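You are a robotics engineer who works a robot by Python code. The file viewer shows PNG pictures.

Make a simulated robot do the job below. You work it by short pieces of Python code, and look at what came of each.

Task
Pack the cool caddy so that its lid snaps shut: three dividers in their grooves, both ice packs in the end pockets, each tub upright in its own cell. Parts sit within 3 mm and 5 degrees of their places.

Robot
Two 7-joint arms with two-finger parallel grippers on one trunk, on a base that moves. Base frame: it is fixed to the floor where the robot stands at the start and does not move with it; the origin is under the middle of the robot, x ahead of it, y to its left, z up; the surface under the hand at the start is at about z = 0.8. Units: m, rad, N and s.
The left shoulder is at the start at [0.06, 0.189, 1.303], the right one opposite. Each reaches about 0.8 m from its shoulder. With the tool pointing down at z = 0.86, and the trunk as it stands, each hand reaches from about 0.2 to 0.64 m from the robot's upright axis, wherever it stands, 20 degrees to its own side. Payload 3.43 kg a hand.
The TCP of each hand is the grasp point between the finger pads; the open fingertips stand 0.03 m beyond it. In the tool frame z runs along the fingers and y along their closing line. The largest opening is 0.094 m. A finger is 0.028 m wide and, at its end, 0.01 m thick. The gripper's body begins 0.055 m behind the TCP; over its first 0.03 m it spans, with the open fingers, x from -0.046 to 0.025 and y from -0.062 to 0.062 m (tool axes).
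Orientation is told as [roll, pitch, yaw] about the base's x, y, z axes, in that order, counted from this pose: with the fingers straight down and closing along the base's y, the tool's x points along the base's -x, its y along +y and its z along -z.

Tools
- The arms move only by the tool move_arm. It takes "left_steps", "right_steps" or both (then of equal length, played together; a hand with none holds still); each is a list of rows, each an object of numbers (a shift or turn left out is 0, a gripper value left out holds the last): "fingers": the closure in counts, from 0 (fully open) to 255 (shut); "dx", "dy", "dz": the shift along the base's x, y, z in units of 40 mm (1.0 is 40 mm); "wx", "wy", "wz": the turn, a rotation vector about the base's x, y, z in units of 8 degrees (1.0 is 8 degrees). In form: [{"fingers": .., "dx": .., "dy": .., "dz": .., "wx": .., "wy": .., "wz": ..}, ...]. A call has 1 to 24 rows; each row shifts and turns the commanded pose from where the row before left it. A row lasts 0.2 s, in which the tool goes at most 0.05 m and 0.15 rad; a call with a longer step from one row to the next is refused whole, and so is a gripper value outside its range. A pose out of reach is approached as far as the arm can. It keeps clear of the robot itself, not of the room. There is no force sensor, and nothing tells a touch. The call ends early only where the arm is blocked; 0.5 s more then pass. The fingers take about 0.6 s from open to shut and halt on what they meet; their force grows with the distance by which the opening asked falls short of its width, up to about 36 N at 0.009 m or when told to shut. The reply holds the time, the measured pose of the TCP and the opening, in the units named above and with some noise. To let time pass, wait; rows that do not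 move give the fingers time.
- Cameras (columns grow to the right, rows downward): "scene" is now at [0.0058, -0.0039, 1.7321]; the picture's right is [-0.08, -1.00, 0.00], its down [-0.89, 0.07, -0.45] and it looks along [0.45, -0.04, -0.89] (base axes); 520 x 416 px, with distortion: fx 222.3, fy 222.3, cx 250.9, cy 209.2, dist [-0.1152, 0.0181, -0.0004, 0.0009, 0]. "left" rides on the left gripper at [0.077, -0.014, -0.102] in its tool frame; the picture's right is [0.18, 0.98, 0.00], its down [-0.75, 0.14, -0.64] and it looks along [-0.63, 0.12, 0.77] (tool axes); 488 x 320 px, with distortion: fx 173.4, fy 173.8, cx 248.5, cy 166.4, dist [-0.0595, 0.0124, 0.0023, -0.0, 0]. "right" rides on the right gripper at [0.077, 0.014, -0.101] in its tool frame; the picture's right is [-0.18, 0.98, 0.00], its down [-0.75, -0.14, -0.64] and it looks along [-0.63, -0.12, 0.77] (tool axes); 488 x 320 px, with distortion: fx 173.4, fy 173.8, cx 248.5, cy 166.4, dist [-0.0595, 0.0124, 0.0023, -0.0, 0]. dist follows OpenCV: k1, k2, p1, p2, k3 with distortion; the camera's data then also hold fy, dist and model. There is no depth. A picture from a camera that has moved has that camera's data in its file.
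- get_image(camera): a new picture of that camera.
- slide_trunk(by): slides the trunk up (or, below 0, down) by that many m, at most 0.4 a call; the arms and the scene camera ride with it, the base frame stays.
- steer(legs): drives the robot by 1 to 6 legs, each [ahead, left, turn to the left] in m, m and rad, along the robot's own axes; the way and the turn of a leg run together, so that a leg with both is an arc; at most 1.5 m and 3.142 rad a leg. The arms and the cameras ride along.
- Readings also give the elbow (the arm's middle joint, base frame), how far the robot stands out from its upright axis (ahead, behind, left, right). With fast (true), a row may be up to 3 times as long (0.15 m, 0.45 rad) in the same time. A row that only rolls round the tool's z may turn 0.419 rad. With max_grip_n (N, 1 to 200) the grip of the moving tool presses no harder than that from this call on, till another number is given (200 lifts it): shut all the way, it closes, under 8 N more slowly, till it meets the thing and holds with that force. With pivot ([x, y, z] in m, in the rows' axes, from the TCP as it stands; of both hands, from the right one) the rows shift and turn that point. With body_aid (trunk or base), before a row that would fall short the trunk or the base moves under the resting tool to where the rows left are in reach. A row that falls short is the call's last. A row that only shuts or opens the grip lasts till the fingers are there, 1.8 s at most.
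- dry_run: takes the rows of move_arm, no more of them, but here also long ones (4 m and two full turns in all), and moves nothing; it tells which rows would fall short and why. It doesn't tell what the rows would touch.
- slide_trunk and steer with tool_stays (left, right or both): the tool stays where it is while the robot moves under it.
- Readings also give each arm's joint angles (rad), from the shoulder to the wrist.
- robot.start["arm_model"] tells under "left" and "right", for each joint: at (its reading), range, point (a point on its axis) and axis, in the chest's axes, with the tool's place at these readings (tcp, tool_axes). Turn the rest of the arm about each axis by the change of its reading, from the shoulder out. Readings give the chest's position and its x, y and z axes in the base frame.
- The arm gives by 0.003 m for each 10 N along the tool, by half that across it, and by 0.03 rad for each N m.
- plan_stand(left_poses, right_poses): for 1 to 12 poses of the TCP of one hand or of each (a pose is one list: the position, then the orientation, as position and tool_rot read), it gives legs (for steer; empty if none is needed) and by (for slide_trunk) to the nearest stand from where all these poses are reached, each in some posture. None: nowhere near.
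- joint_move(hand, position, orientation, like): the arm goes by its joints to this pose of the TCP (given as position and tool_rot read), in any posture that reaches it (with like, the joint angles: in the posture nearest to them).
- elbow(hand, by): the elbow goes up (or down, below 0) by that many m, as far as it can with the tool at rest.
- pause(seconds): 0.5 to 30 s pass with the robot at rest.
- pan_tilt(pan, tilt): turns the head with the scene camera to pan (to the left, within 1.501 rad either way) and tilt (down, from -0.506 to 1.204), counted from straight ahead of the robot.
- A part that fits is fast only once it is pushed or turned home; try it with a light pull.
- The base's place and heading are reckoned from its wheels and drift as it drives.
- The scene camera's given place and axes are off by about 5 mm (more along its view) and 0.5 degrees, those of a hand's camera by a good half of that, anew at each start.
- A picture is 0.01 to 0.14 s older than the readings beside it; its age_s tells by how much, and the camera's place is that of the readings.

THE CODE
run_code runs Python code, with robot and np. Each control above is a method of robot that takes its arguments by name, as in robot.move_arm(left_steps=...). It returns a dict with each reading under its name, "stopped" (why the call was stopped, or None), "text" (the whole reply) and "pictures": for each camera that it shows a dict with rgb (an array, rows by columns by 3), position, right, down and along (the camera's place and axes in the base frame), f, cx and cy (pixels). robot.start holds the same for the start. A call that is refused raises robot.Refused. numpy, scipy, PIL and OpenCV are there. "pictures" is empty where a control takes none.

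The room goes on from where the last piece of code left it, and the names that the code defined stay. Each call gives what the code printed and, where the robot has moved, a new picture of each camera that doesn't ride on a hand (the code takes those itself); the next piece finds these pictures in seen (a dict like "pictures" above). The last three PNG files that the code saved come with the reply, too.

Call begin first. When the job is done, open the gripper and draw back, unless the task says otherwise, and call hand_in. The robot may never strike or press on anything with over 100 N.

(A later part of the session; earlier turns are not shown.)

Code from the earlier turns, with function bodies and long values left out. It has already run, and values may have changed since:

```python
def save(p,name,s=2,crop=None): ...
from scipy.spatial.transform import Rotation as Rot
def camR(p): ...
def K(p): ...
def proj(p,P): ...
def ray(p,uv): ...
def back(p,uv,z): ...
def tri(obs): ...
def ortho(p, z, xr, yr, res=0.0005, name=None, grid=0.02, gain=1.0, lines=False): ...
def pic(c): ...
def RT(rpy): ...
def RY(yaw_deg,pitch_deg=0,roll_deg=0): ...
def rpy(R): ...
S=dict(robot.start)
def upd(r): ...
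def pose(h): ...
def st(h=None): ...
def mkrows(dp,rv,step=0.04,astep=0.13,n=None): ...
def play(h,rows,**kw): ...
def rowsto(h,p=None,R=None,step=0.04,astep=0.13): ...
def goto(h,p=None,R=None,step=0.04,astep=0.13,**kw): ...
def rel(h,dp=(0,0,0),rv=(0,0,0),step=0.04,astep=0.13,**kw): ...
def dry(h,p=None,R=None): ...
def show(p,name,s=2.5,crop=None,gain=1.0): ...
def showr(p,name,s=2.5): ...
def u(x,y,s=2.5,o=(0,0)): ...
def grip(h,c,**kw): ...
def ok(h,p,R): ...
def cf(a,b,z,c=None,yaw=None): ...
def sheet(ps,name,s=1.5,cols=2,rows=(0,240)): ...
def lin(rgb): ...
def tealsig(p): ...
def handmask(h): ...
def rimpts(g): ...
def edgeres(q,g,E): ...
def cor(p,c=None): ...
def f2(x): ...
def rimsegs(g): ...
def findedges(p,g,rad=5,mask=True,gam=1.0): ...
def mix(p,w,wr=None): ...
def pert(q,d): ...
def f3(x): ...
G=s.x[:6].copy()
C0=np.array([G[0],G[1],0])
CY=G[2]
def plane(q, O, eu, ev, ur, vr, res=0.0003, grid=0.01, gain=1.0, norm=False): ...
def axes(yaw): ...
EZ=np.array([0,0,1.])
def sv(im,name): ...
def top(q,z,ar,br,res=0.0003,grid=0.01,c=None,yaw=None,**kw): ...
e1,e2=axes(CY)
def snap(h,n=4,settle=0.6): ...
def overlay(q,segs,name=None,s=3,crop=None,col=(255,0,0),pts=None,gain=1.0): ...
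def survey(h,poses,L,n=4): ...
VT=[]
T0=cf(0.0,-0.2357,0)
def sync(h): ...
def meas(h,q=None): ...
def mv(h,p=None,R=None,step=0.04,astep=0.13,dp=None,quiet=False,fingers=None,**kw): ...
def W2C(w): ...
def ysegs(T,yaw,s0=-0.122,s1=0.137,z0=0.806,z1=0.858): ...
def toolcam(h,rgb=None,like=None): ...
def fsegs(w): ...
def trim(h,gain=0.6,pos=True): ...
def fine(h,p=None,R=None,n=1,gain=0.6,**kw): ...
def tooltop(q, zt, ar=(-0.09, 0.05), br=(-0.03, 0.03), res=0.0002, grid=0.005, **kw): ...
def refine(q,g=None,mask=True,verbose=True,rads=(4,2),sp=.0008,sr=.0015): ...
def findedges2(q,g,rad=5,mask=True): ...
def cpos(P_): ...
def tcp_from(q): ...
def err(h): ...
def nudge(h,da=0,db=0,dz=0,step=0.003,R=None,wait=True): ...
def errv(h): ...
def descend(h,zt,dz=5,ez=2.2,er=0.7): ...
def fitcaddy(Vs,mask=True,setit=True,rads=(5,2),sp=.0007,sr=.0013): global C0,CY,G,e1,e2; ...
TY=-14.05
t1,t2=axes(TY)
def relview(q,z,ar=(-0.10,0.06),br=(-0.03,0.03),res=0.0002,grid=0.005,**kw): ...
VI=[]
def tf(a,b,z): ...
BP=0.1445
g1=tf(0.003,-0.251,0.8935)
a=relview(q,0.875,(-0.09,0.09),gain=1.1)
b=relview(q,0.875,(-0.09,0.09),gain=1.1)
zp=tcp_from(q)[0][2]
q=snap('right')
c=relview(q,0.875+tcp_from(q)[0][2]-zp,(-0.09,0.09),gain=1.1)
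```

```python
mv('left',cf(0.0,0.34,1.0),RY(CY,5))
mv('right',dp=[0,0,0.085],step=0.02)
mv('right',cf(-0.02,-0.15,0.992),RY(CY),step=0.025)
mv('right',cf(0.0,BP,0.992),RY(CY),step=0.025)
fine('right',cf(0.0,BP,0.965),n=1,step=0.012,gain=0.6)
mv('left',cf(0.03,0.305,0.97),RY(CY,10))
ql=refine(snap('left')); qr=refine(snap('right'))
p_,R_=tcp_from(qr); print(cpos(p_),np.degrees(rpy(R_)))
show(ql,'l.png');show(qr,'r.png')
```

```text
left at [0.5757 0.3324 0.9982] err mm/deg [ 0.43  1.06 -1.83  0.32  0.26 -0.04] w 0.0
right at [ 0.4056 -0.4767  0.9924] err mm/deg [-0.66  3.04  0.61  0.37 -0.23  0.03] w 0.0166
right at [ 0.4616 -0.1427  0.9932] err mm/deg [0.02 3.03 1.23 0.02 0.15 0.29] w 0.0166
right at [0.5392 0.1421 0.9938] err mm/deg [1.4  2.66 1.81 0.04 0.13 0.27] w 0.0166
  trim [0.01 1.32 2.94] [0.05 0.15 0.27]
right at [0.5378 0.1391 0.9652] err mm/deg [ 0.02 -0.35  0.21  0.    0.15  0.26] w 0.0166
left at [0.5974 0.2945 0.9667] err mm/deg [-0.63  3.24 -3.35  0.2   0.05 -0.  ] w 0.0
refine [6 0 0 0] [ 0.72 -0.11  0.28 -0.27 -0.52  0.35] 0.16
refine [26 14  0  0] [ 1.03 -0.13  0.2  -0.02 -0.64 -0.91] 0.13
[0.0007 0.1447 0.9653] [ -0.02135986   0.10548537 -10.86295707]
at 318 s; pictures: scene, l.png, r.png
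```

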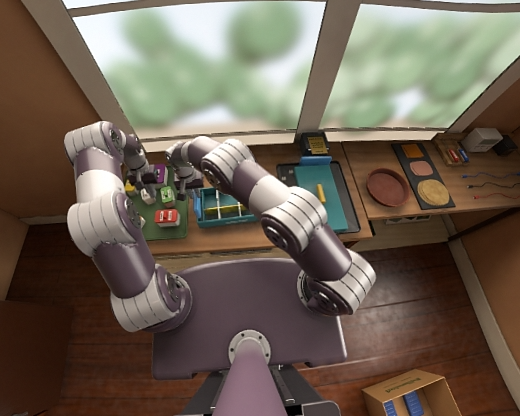

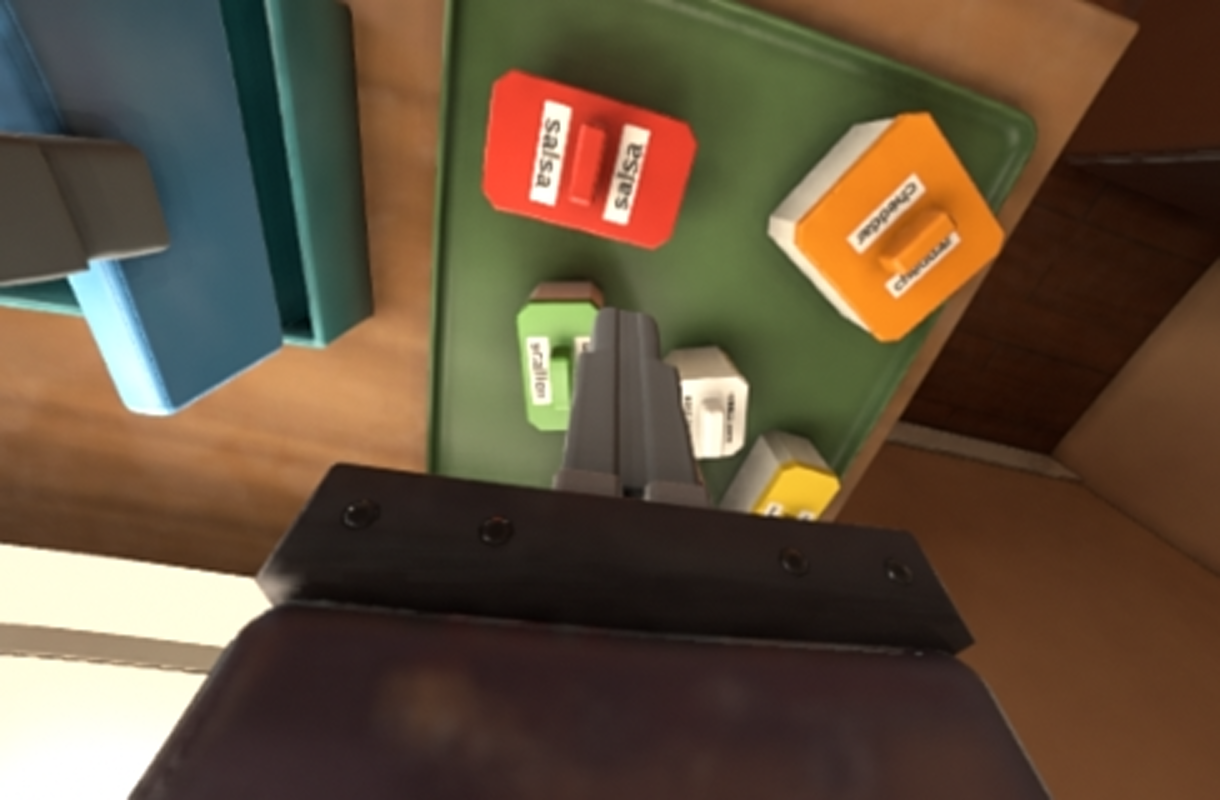

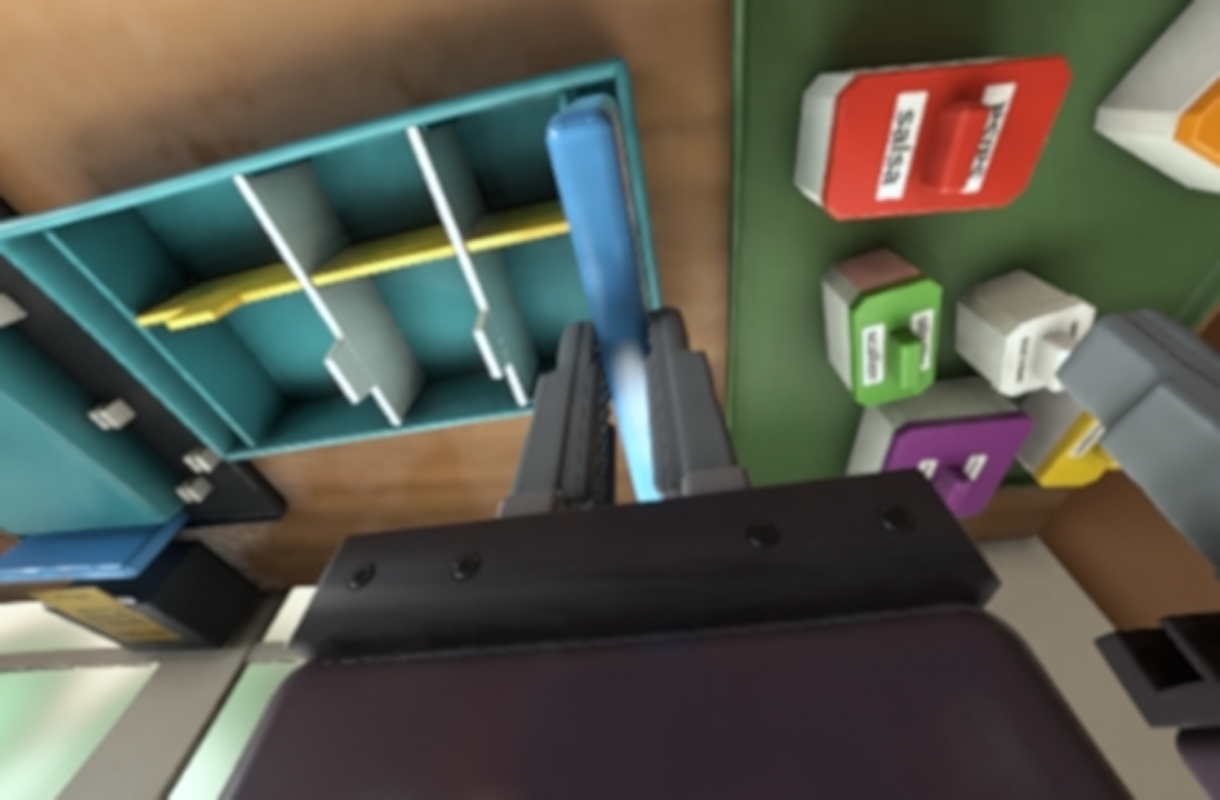

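```python
nudge('right',dz=-10,step=0.005)
ql=refine(snap('left')); qr=refine(snap('right'))
p_,R_=tcp_from(qr); print(cpos(p_),np.degrees(rpy(R_)),cpos(qr['position']))
sv(plane(ql,cf(0,BP+0.009,0),e1,EZ,(-0.09,0.095),(0.84,0.95),0.0002,0.005,gain=1.4),'o1.png')
sv(np.hstack([top(qr,z,(-0.09,0.02),(0.12,0.17),res=0.00015,grid=0.005,gain=1.2) for z in (0.860,0.868,0.934)]),'o2.png')
```

```text
pos [-0.0008  0.1438  0.9545] err a,b,z [-0.76 -0.71 -0.51] rot about a,b,z [0.03 0.14 0.26] w 0.0166
refine [8 0 0 0] [ 0.88 -0.12  0.32 -0.32 -0.57  0.43] 0.08
refine [26  0  0  0] [ 0.47 -0.08  0.36 -0.2  -0.47  0.13] 0.17
[-0.0002  0.1438  0.9549] [  0.02545359   0.11527321 -10.80950495] [-0.0771  0.1567  1.0567]
at 321 s; pictures: scene, o1.png, o2.png
```

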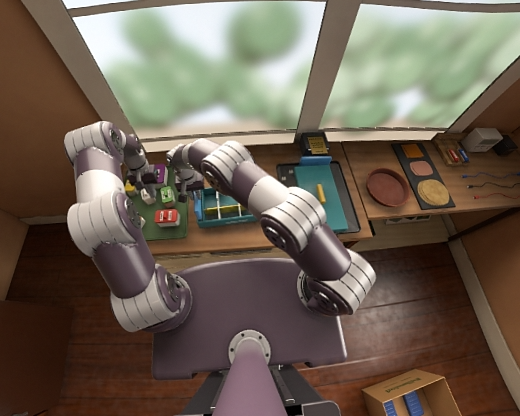

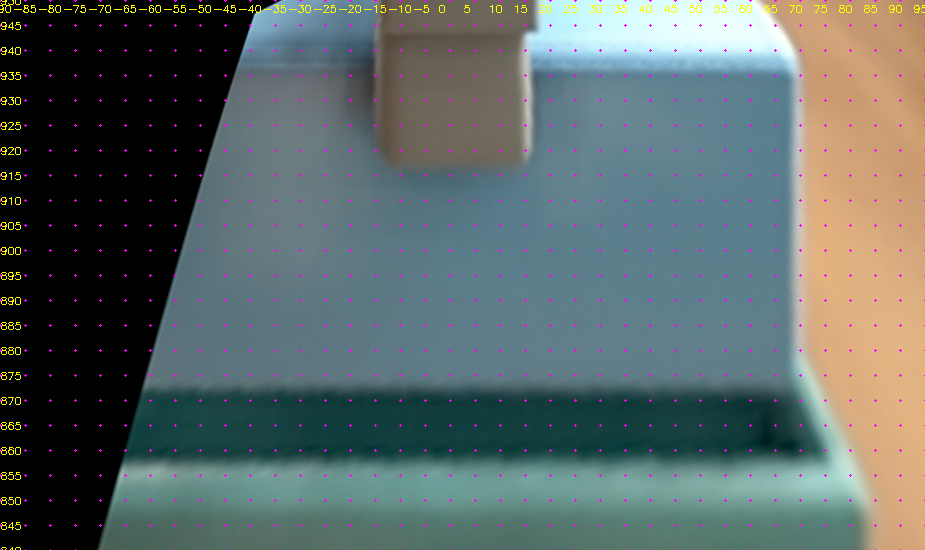

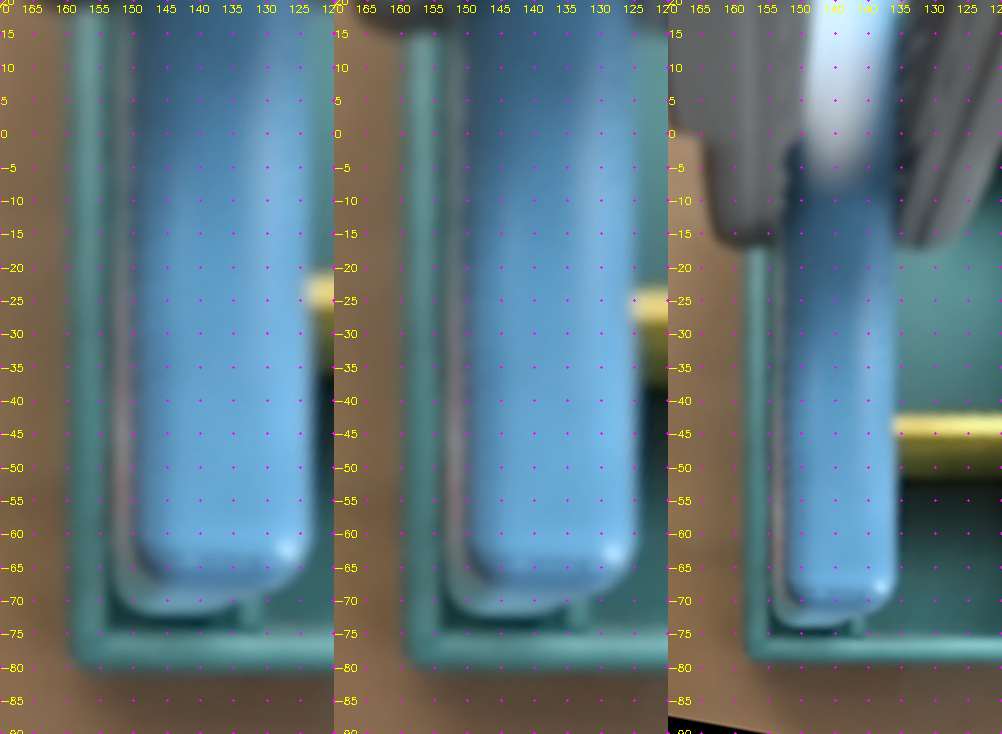

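```python
nudge('right',da=1.0,dz=-3,R=RY(CY-0.2))
if descend('right',0.936,4,ez=2.8):
    if descend('right',0.900,8,ez=3.0): descend('right',0.888,2,ez=2.5,er=1.0)
ql=refine(snap('left')); qr=refine(snap('right'))
sv(plane(ql,cf(0,BP+0.009,0),e1,EZ,(-0.09,0.095),(0.82,0.92),0.0002,0.005,gain=1.4),'o1.png')
show(qr,'r.png',2)
```

```text
pos [-0.0002  0.144   0.9521] err a,b,z [-1.21 -0.53  0.15] rot about a,b,z [-0.15 -0.37  0.01] w 0.0166
  pos [-0.0002  0.1454  0.9476] err a,b,z [-1.2   0.89 -0.39] rot about a,b,z [-0.14 -0.31  0.01] w 0.0166
  pos [0.0005 0.1453 0.9447] err a,b,z [-0.52  0.8   0.75] rot about a,b,z [ 0.17 -0.16  0.1 ] w 0.0166
  pos [-0.0006  0.1453  0.94  ] err a,b,z [-1.59  0.8   0.04] rot about a,b,z [-0.12 -0.09  0.44] w 0.0166
  pos [-0.0012  0.1451  0.9367] err a,b,z [-2.2   0.56  0.67] rot about a,b,z [-0.1  -0.22  0.39] w 0.0166
  pos [-0.0019  0.144   0.9281] err a,b,z [-2.86 -0.46  0.07] rot about a,b,z [ 0.04 -0.32  0.13] w 0.0166
  pos [0.0001 0.1447 0.9184] err a,b,z [-0.86  0.24 -1.61] rot about a,b,z [-0.1  -0.22  0.24] w 0.0166
  pos [-0.0017  0.1449  0.9107] err a,b,z [-2.66  0.39 -1.32] rot about a,b,z [-0.   -0.22  0.35] w 0.0166
  pos [-0.0009  0.1448  0.9033] err a,b,z [-1.88  0.31 -0.71] rot about a,b,z [ 0.08 -0.19  0.28] w 0.0166
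  pos [-0.0012  0.1443  0.9001] err a,b,z [-2.21 -0.24  0.09] rot about a,b,z [ 0.05 -0.22  0.2 ] w 0.0166
  pos [-0.      0.1441  0.8985] err a,b,z [-1.01 -0.36  0.52] rot about a,b,z [ 0.2  -0.32  0.13] w 0.0166
  pos [-0.0014  0.1436  0.8949] err a,b,z [-2.39 -0.92 -1.05] rot about a,b,z [ 0.19 -0.32  0.08] w 0.0166
  pos [-0.0015  0.1457  0.894 ] err a,b,z [-2.48  1.22 -0.04] rot about a,b,z [ 0.01 -0.2   0.3 ] w 0.0166
  pos [-0.0014  0.1456  0.8939] err a,b,z [-2.36  1.15  1.95] rot about a,b,z [ 0.07 -0.2   0.29] w 0.0166
  pos [-0.0014  0.145   0.894 ] err a,b,z [-2.35  0.47  4.  ] rot about a,b,z [ 0.2  -0.2   0.24] w 0.0166
contact
refine [7 0 0 0] [ 1.07 -0.13  0.35 -0.31 -0.64  0.39] 0.06
refine [9 0 0 0] [ 0.28 -0.05  0.33 -0.35 -0.24  0.25] 0.1
at 341 s; pictures: scene, o1.png, r.png
```

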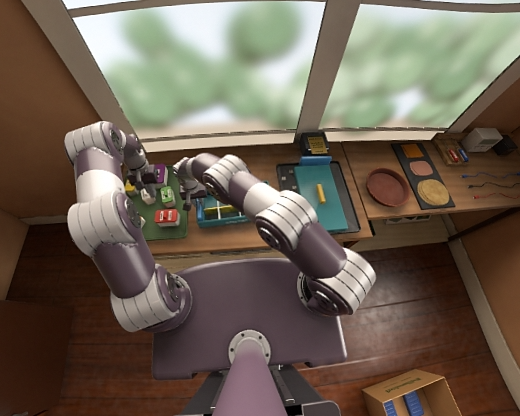

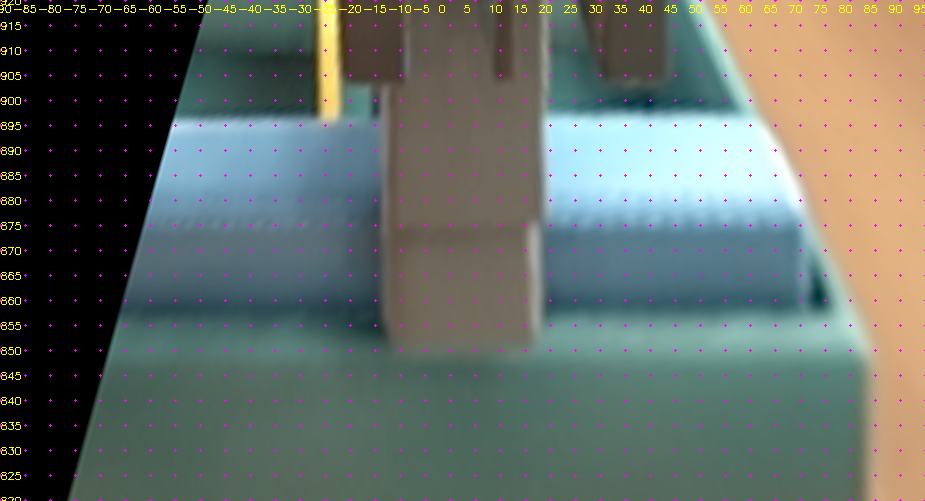

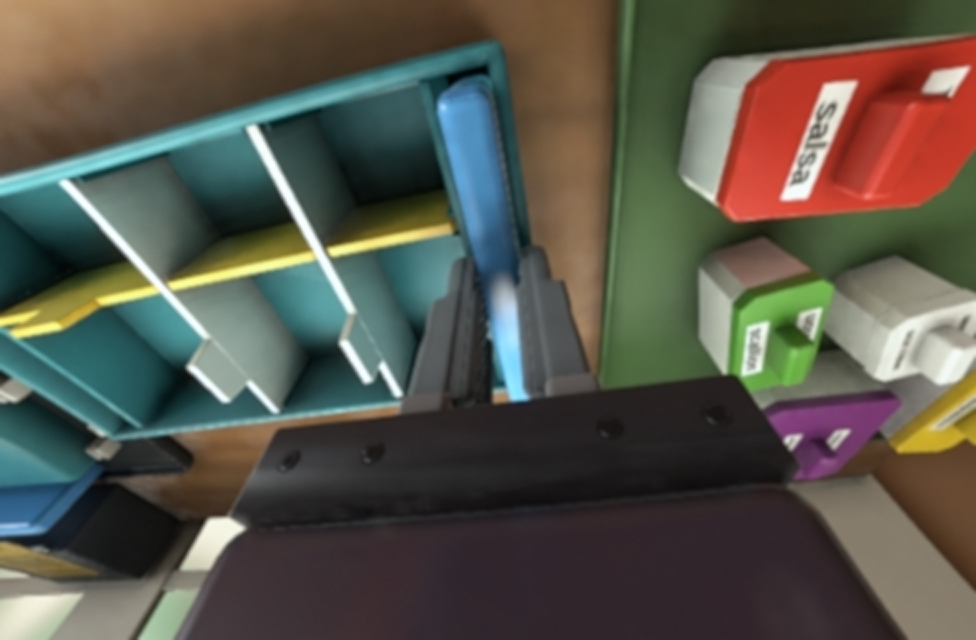

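```python
nudge('right',dz=3.5)
grip('right',W2C(0.034))
mv('right',dp=[0,0,0.04],step=0.015)
mv('right',cf(0,0.10,0.98),RY(CY,5)); q=refine(snap('right')); show(q,'r.png',2)
mv('left',cf(-0.08,0.34,1.02),RY(CY,0))
mv('right',tf(0.08,-0.02,1.0),RY(TY,0))
VJ=[]
for p_,R_ in [(tf(0.125,-0.06,0.99),RY(TY-90,0,-10)),(tf(0.12,-0.10,0.98),RY(TY-120,0,-10))]:
    o,t=ok('right',p_,R_)
    if o: mv('right',p_,R_); VJ.append(snap('right'))
    else: print(t)
if VJ: sheet(VJ,'sh.png',2.2,1)
```

```text
pos [-0.0002  0.1447  0.8942] err a,b,z [-1.15  0.16  0.69] rot about a,b,z [ 0.47 -0.18  0.17] w 0.0166
right at [0.537  0.1414 0.9317] err mm/deg [-1.75  2.1  -1.75 -0.12 -0.13  0.16] w 0.0345
right at [0.5263 0.0959 0.9772] err mm/deg [-2.94  0.06 -2.78 -0.02 -0.26 -0.14] w 0.0345
refine [18 19 16  0] [-0.48 -0.33  0.01 -0.16  0.32 -0.54] 0.14
left at [0.4961 0.3466 1.0234] err mm/deg [-0.67 -0.12  3.35  0.2   0.28 -0.03] w 0.0
right at [ 0.537  -0.274   0.9966] err mm/deg [-0.33 -0.58 -3.38  0.23 -0.15  0.18] w 0.0345
right hand would fall short: row 2, 3, 4 (row 2: joint 6 at its end (1 is at the shoulder); short by 0.003 m and 0.07 rad; no clear posture reaches the last pose from here; it does with the base 0.1 m ahead and 0.0 to the left; it does with the tool turned by [-0.07, -0.262, 0.0] rad about the base axes; with body_aid the robot looks for a place from which the rows are in reach)
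right hand would fall short: row 3, 4, 5 (row 3: joint 6 at its end (1 is at the shoulder); short by 0.017 m and 0.367 rad; no clear posture reaches the last pose from here; it does with the base 0.1 m ahead and 0.0 to the left; it does with the tool turned by [0.0, -0.262, -0.035] rad about the base axes; with body_aid the robot looks for a place from which the rows are in reach)
at 351 s; pictures: scene, r.png
```

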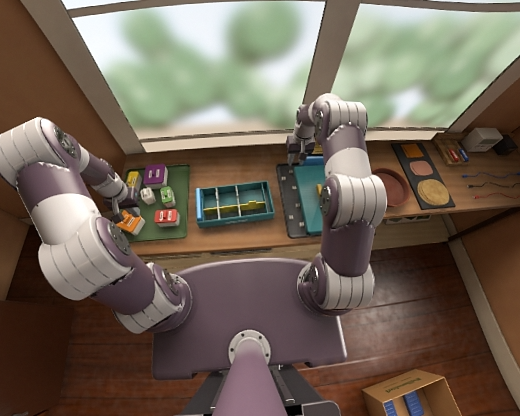

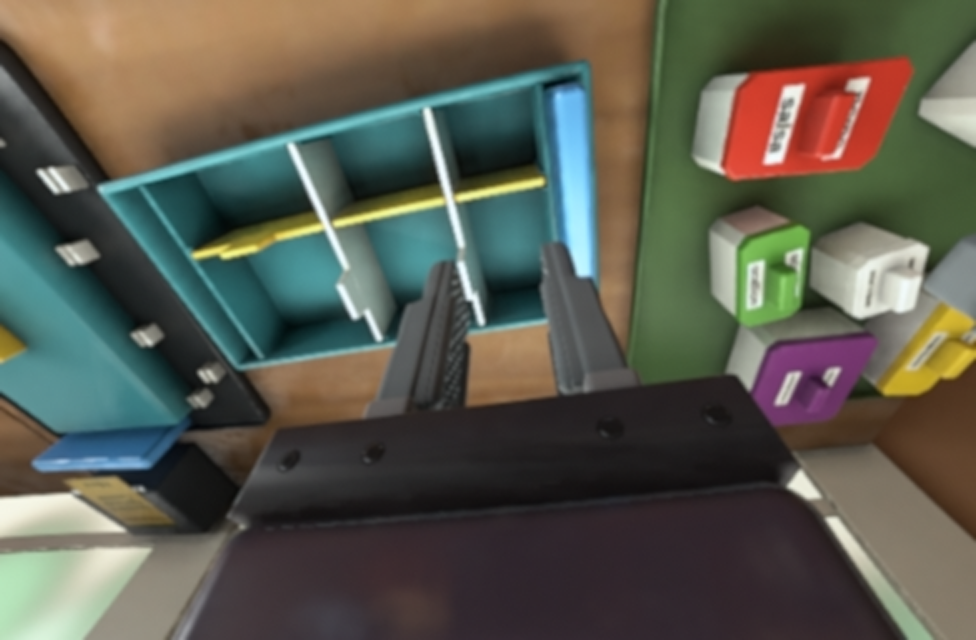

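```python
ps=pic('scene'); print(ps['position'])
def tab(P_): P_=np.asarray(P_); return np.round(np.stack([P_@t1,P_@t2],-1),3)
for z in (0,0.2,0.3): print(z,tab(back(ps,[(362,385),(415,366),(447,375)],z)))
print(tab([0.0506,0.0888,0]), tab(back(ps,[(18,300),(80,310)],0)))
r=robot.plan_stand(right_poses=[list(tf(0.176,-0.158,0.893))+[0,0,np.radians(TY+87.1)],list(tf(0.176,-0.158,0.99))+[0,0,np.radians(TY+87.1)],list(cf(0,-BP,0.893))+[0,0,np.radians(CY)]]); print(r['text'])
```

```text
[0.0593 0.0834 1.6639]
0 [[-0.462 -0.585]
 [-0.414 -0.986]
 [-0.508 -1.205]]
0.2 [[-0.402 -0.504]
 [-0.359 -0.856]
 [-0.443 -1.048]]
0.3 [[-0.372 -0.463]
 [-0.332 -0.791]
 [-0.41  -0.97 ]]
[0.028 0.098] [[0.213 1.934]
 [0.136 1.358]]
legs: [[0.075, -0.225, 0.0], [0.0, 0.0, 1.571]]
by: 0.0
at 351 s; pictures: scene
```

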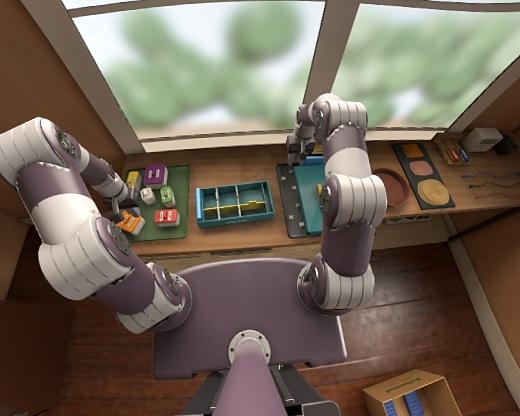

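```python
mv('right',tf(0.0,0.0,1.02),RY(TY-30))
r=upd(robot.steer(legs=[[-0.012,-0.15,0],[0,0,0.66]])); print(r['stopped']); st()
print(tab(S['robot x, y, heading'][:2]+[0]))
sync('left');sync('right')
```

```text
right at [ 0.4623 -0.2333  1.0194] err mm/deg [-2.23  1.26 -0.57 -0.12 -0.18 -0.02] w 0.0345
None
left [0.1926 0.4264 1.0226] [ 0.    0.17 27.62] w 0.0 q [0.497, 0.293, 0.637, 1.737, -0.007, 0.476, -0.44]
right [ 0.5286 -0.0474  1.0186] [ 0.   -0.06 -5.44] w 0.0345 q [0.063, 0.506, 0.52, 1.501, -0.002, 0.611, 0.463]
base [0.0072, -0.0494, 0.437] chest [0.007, -0.0489, 1.2342] t 356.1 stopped None
[ 0.019 -0.046]
at 357 s; pictures: scene
```

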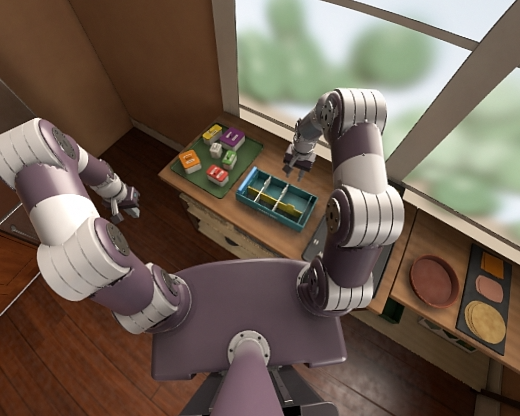

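```python
def reloc(Vs,rads=(10,5,2)):
    global T0,TY,t1,t2
    g0=G.copy(); Qs=fitcaddy(Vs,rads=rads); dy=G[2]-g0[2]; Rz=Rot.from_euler('z',dy,degrees=True).as_matrix()
    T0=C0+Rz@(T0-np.array([g0[0],g0[1],0])); TY+=dy; t1,t2=axes(TY); return Qs
grip('right',255)
VC=[]
mv('right',cf(0.0,0.0,1.0),RY(CY,12)); VC.append(snap('right'))
mv('right',cf(0.0,-0.03,0.99),RY(CY+45,8)); VC.append(snap('right'))
mv('right',cf(0.01,-0.09,0.99),RY(CY,12)); VC.append(snap('right'))
overlay(VC[0],rimsegs(G),'o1.png',2)
QC=reloc(VC)
overlay(QC[0],rimsegs(G),'o2.png',2)
```

```text
right at [ 0.5087 -0.0033  0.9995] err mm/deg [-1.26 -0.94 -0.51 -0.06 -0.06  0.07] w 0.0
right at [ 0.5037 -0.0319  0.9912] err mm/deg [-0.5  -0.12  1.22  0.24 -0.06  0.19] w 0.0
right at [ 0.5022 -0.0939  0.9914] err mm/deg [-0.29 -1.38  1.43  0.03 -0.    0.02] w 0.0
caddy [  0.5095  -0.0005 -10.6995] change [-0.53  1.78  0.38] [[23, 35, 15, 18], [14, 31, 0, 15], [26, 33, 0, 17]] 0.69
at 364 s; pictures: scene, o1.png, o2.png
```

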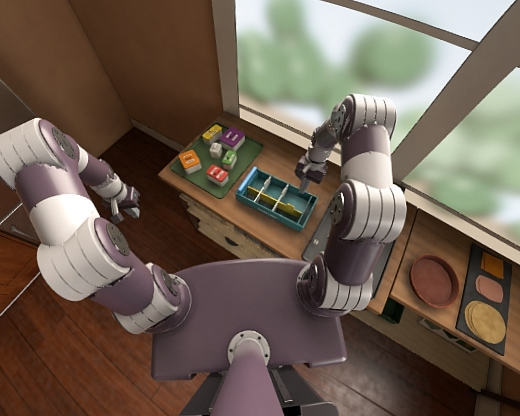

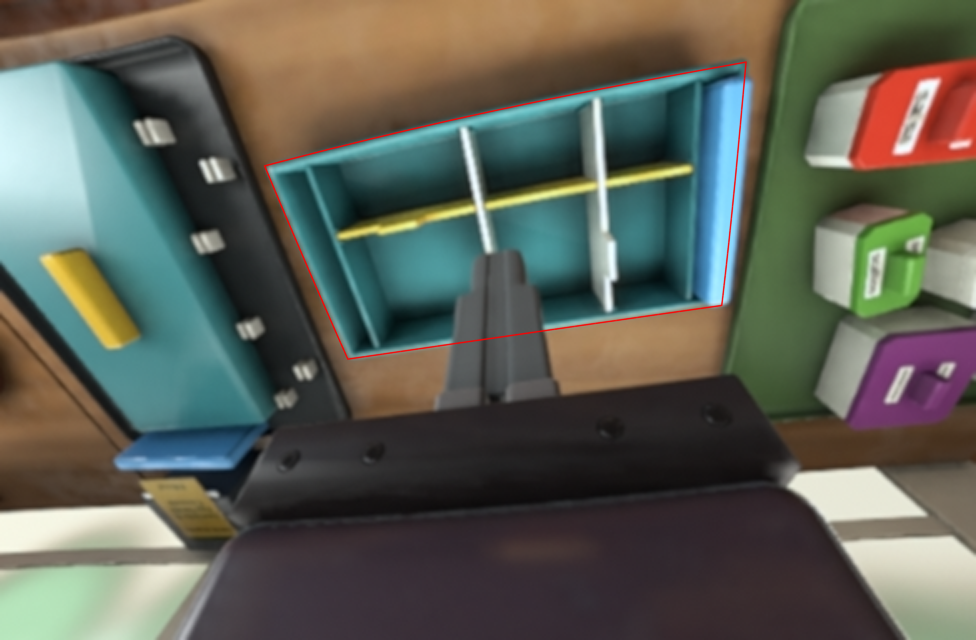

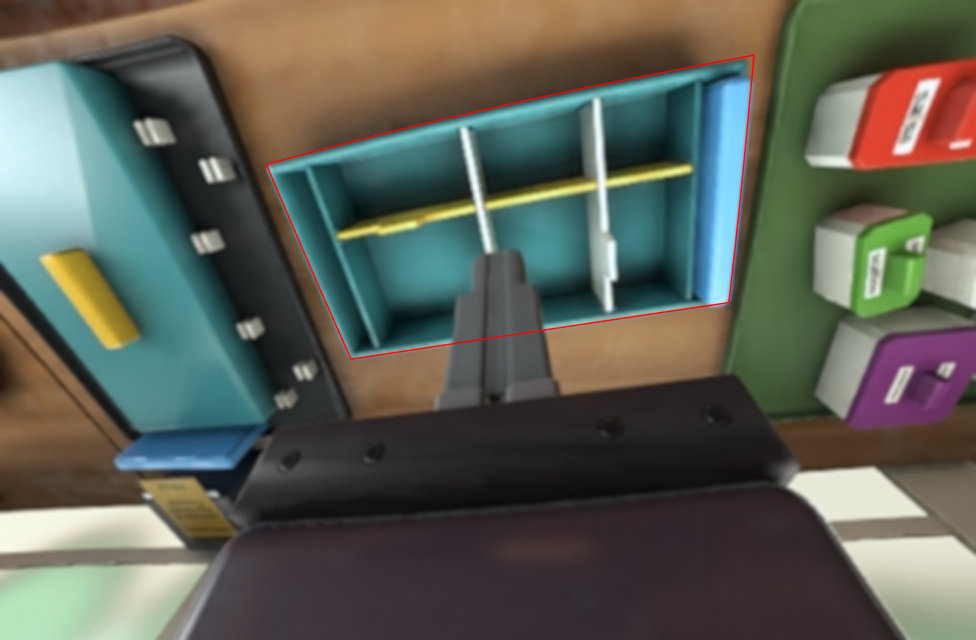

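```python
SKIP={2}
_fe=findedges2
def findedges2(q,g,rad=5,mask=True): return [e for e in _fe(q,g,rad,mask) if e[0] not in SKIP]
QC=reloc(VC,rads=(5,3,2))
sv(top(QC[2],0.857,(-0.085,0.085),(-0.165,0.165),res=0.0003,gain=1.2),'o1.png')
VJ=[]
mv('right',tf(0.08,-0.06,1.02),RY(TY,0))
for p_,R_ in [(tf(0.15,-0.06,1.0),RY(TY-90,0,0)),(tf(0.16,-0.10,0.99),RY(TY-90,0,0))]:
    o,t=ok('right',p_,R_)
    if o: mv('right',p_,R_); VJ.append(snap('right'))
    else: print(t)
if VJ: sheet(VJ,'sh.png',2.2,1)
st('right')
```

```text
caddy [  0.5092  -0.0008 -10.6983] change [-0.26 -0.25  0.  ] [[24, 36, 0, 18], [14, 31, 0, 15], [26, 33, 0, 17]] 0.31
right at [ 0.5297 -0.3122  1.0199] err mm/deg [ 0.84 -1.72 -0.08  0.07 -0.03  0.16] w 0.0
right at [ 0.5957 -0.3257  1.002 ] err mm/deg [-1.17  1.34  2.03  0.19 -0.01  0.12] w 0.0
right at [ 0.5968 -0.3697  0.9919] err mm/deg [-0.33 -1.4   1.92  0.12  0.15  0.12] w 0.0
right [ 0.5969 -0.3682  0.9913] [  -0.17    0.   -103.71] w 0.0 q [0.787, 0.805, 0.4, 1.173, 0.0, 0.764, 1.45]
base [0.0072, -0.0494, 0.437] chest [0.007, -0.0495, 1.2337] t 371.6 stopped None
at 372 s; pictures: scene, o1.png, sh.png
```

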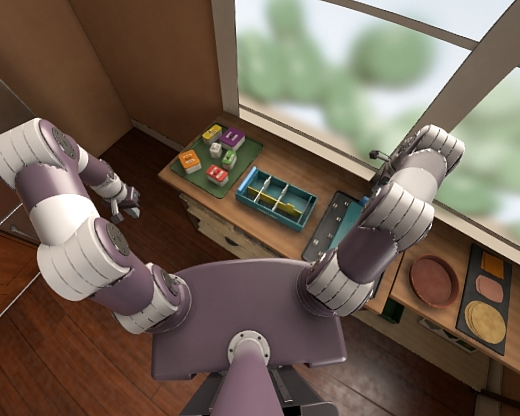

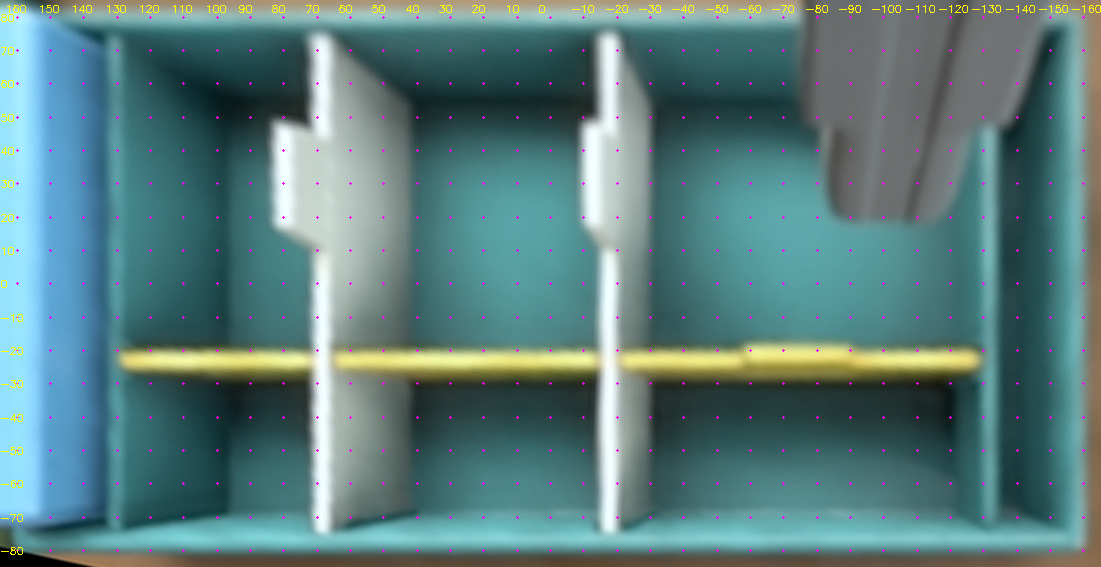

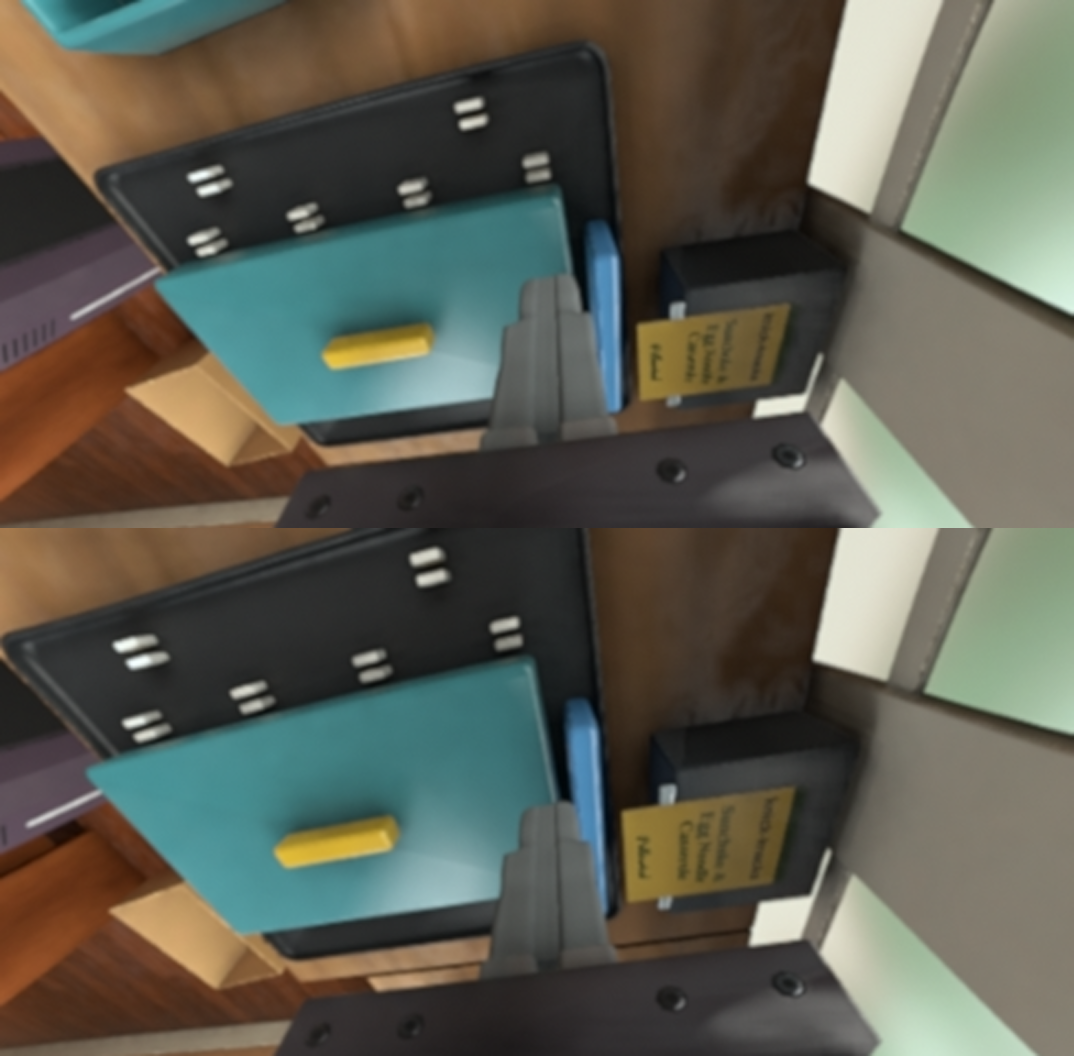

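```python
for q in VJ: print(np.round([(q['position']-T0)@t1,(q['position']-T0)@t2,q['position'][2]],3))
sv(np.vstack([np.hstack([top(q,z,(0.15,0.25),(-0.25,-0.07),res=0.00033,grid=0.01,c=T0,yaw=TY,gain=1.3) for q in VJ]) for z in (0.865,0.875,0.885)]),'o2.png')
```

```text
[0.162 0.018 1.104]
[ 0.173 -0.022  1.093]
at 372 s; pictures: o2.png
```

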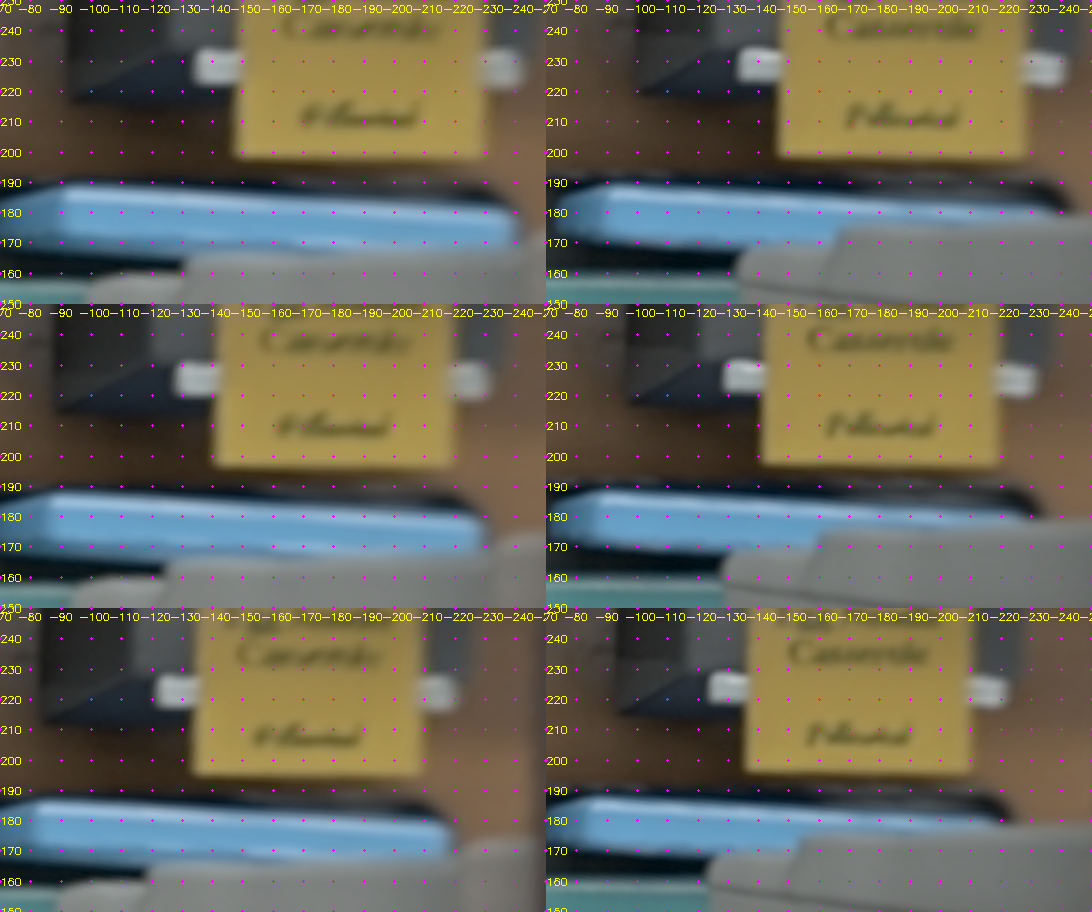

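```python
Y2=TY-92.9
g2=tf(0.1772,-0.121,0.8935)
print(ok('right',g2,RY(Y2)))
mv('right',g2+EZ*0.07,RY(Y2),fingers=W2C(0.033))
mv('right',g2+EZ*0.03,step=0.02)
q=snap('right'); print(tcp_from(q)[0]-g2)
sv(np.hstack([relview(q,z,(-0.06,0.12),(-0.04,0.04),gain=1.1) for z in (0.872,0.876)]),'o1.png')
```

```text
(True, 'every row is in reach')
right at [ 0.6084 -0.3918  0.9638] err mm/deg [-0.46  0.98  0.26 -0.1   0.25 -0.03] w 0.0328
right at [ 0.6075 -0.3925  0.9241] err mm/deg [-1.36  0.27  0.58 -0.07  0.25 -0.03] w 0.0328
[-0.0012733   0.00029632  0.03078261]
at 374 s; pictures: scene, o1.png
```

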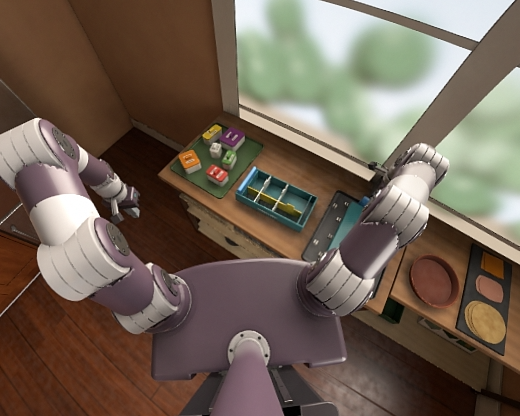

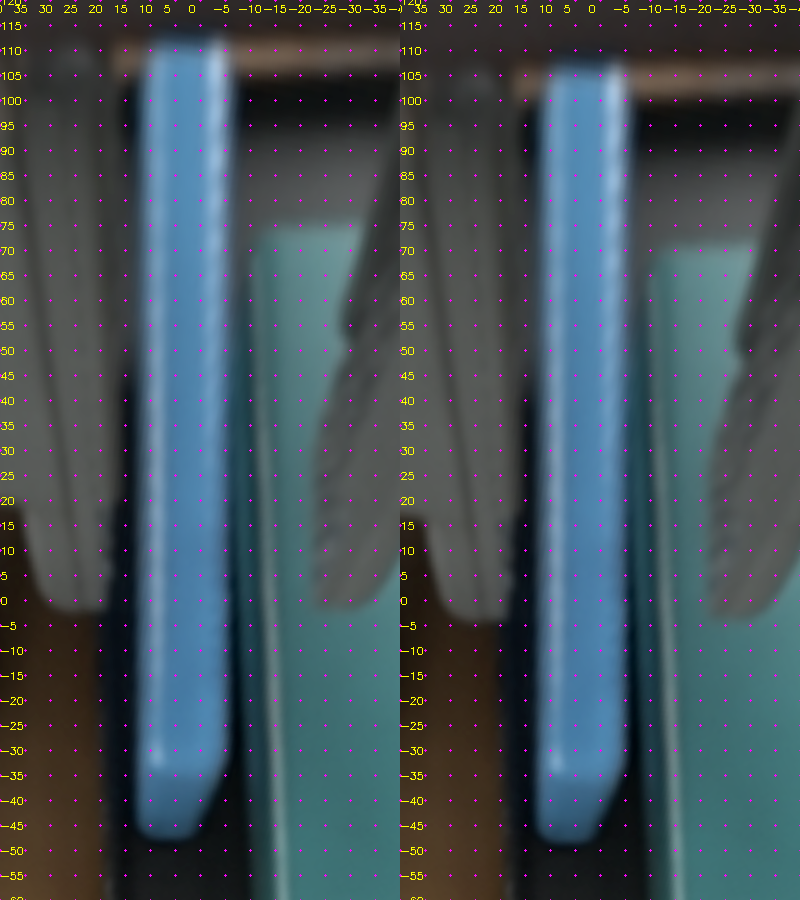

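```python
g2b=g2+t1*0.002+t2*0.0005
mv('right',g2b+EZ*0.012,RY(Y2-0.3),step=0.01)
mv('right',g2b-EZ*0.0008,step=0.005)
q=snap('right'); print(tcp_from(q)[0]-g2); a=relview(q,0.875,(-0.06,0.08),(-0.04,0.04),gain=1.1)
e,w=errv('right')
if e[2]<2.5:
    grip('right',W2C(0.024)); grip('right',255); print(S['right_gripper_width'])
    q=snap('right'); b=relview(q,0.875,(-0.06,0.08),(-0.04,0.04),gain=1.1); zp=tcp_from(q)[0][2]; print(zp)
    mv('right',dp=[0,0,0.015],step=0.005)
    q=snap('right'); c=relview(q,0.875+tcp_from(q)[0][2]-zp,(-0.06,0.08),(-0.04,0.04),gain=1.1)
    sv(np.hstack([a,b,c]),'o1.png'); show(q,'r.png',2)
```

```text
right at [ 0.6097 -0.3932  0.9068] err mm/deg [-1.24 -0.39  1.34 -0.04  0.3   0.28] w 0.0328
right at [ 0.6089 -0.3935  0.8935] err mm/deg [-1.99 -0.7   0.83 -0.06  0.25  0.26] w 0.0328
[-0.00001613 -0.00059599  0.00023196]
0.0163
0.8934768824449605
right at [ 0.6107 -0.3915  0.909 ] err mm/deg [-0.26  1.27  1.26  0.36 -0.14  0.29] w 0.0163
at 380 s; pictures: scene, o1.png, r.png
```

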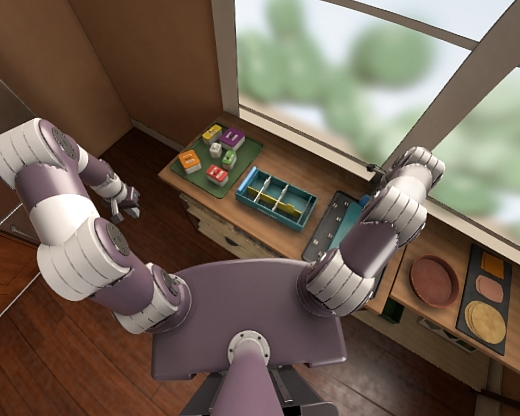

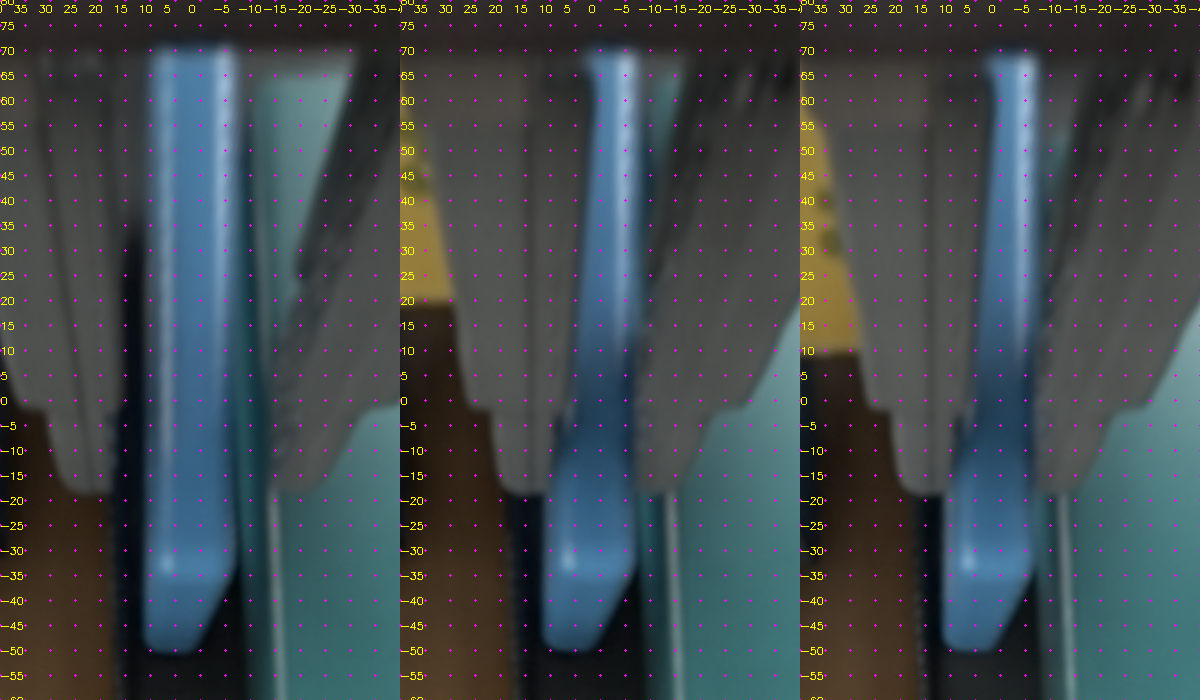

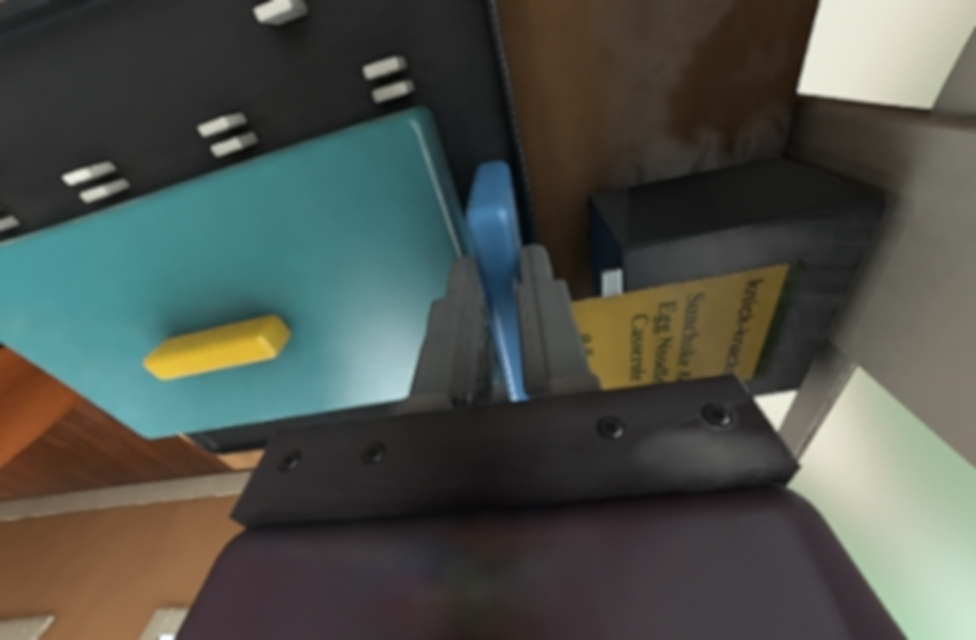

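```python
mv('right',dp=[0,0,0.085],step=0.015)
mv('right',cf(-0.0355,-0.144,0.993),RY(CY),step=0.015,astep=0.08)
fine('right',cf(-0.0355,-0.144,0.965),n=1,step=0.012,gain=0.6)
nudge('right',dz=-10,step=0.005)
qr=refine(snap('right'))
p_,R_=tcp_from(qr); print(cpos(p_),np.degrees(rpy(R_)),cpos(qr['position']))
sv(np.hstack([top(qr,z,(-0.09,0.02),(-0.17,-0.12),res=0.00015,grid=0.005,gain=1.2) for z in (0.859,0.868,0.936)]),'o2.png'); show(qr,'r.png',2)
```

```text
right at [ 0.6105 -0.3928  0.9941] err mm/deg [-0.43 -0.02  1.4   0.14  0.12  0.29] w 0.0163
right at [ 0.4466 -0.1389  0.9949] err mm/deg [-0.98 -3.24  1.85 -0.08  0.16 -0.13] w 0.0163
  trim [-1.09  0.34  1.27] [-0.11  0.15 -0.16]
right at [ 0.4473 -0.136   0.965 ] err mm/deg [-0.27 -0.33  0.01 -0.1   0.1  -0.12] w 0.0163
  pos [-0.0363 -0.144   0.9559] err a,b,z [-0.8   0.02  0.92] rot about a,b,z [-0.11  0.12 -0.13] w 0.0163
refine [28  0  0  4] [ 0.35 -0.06  0.34 -0.   -0.45  0.03] 0.24
[-0.0359 -0.144   0.9563] [ -0.10812287   0.09797554 -10.82578967] [-0.1127 -0.1303  1.058 ]
at 391 s; pictures: scene, o2.png, r.png
```

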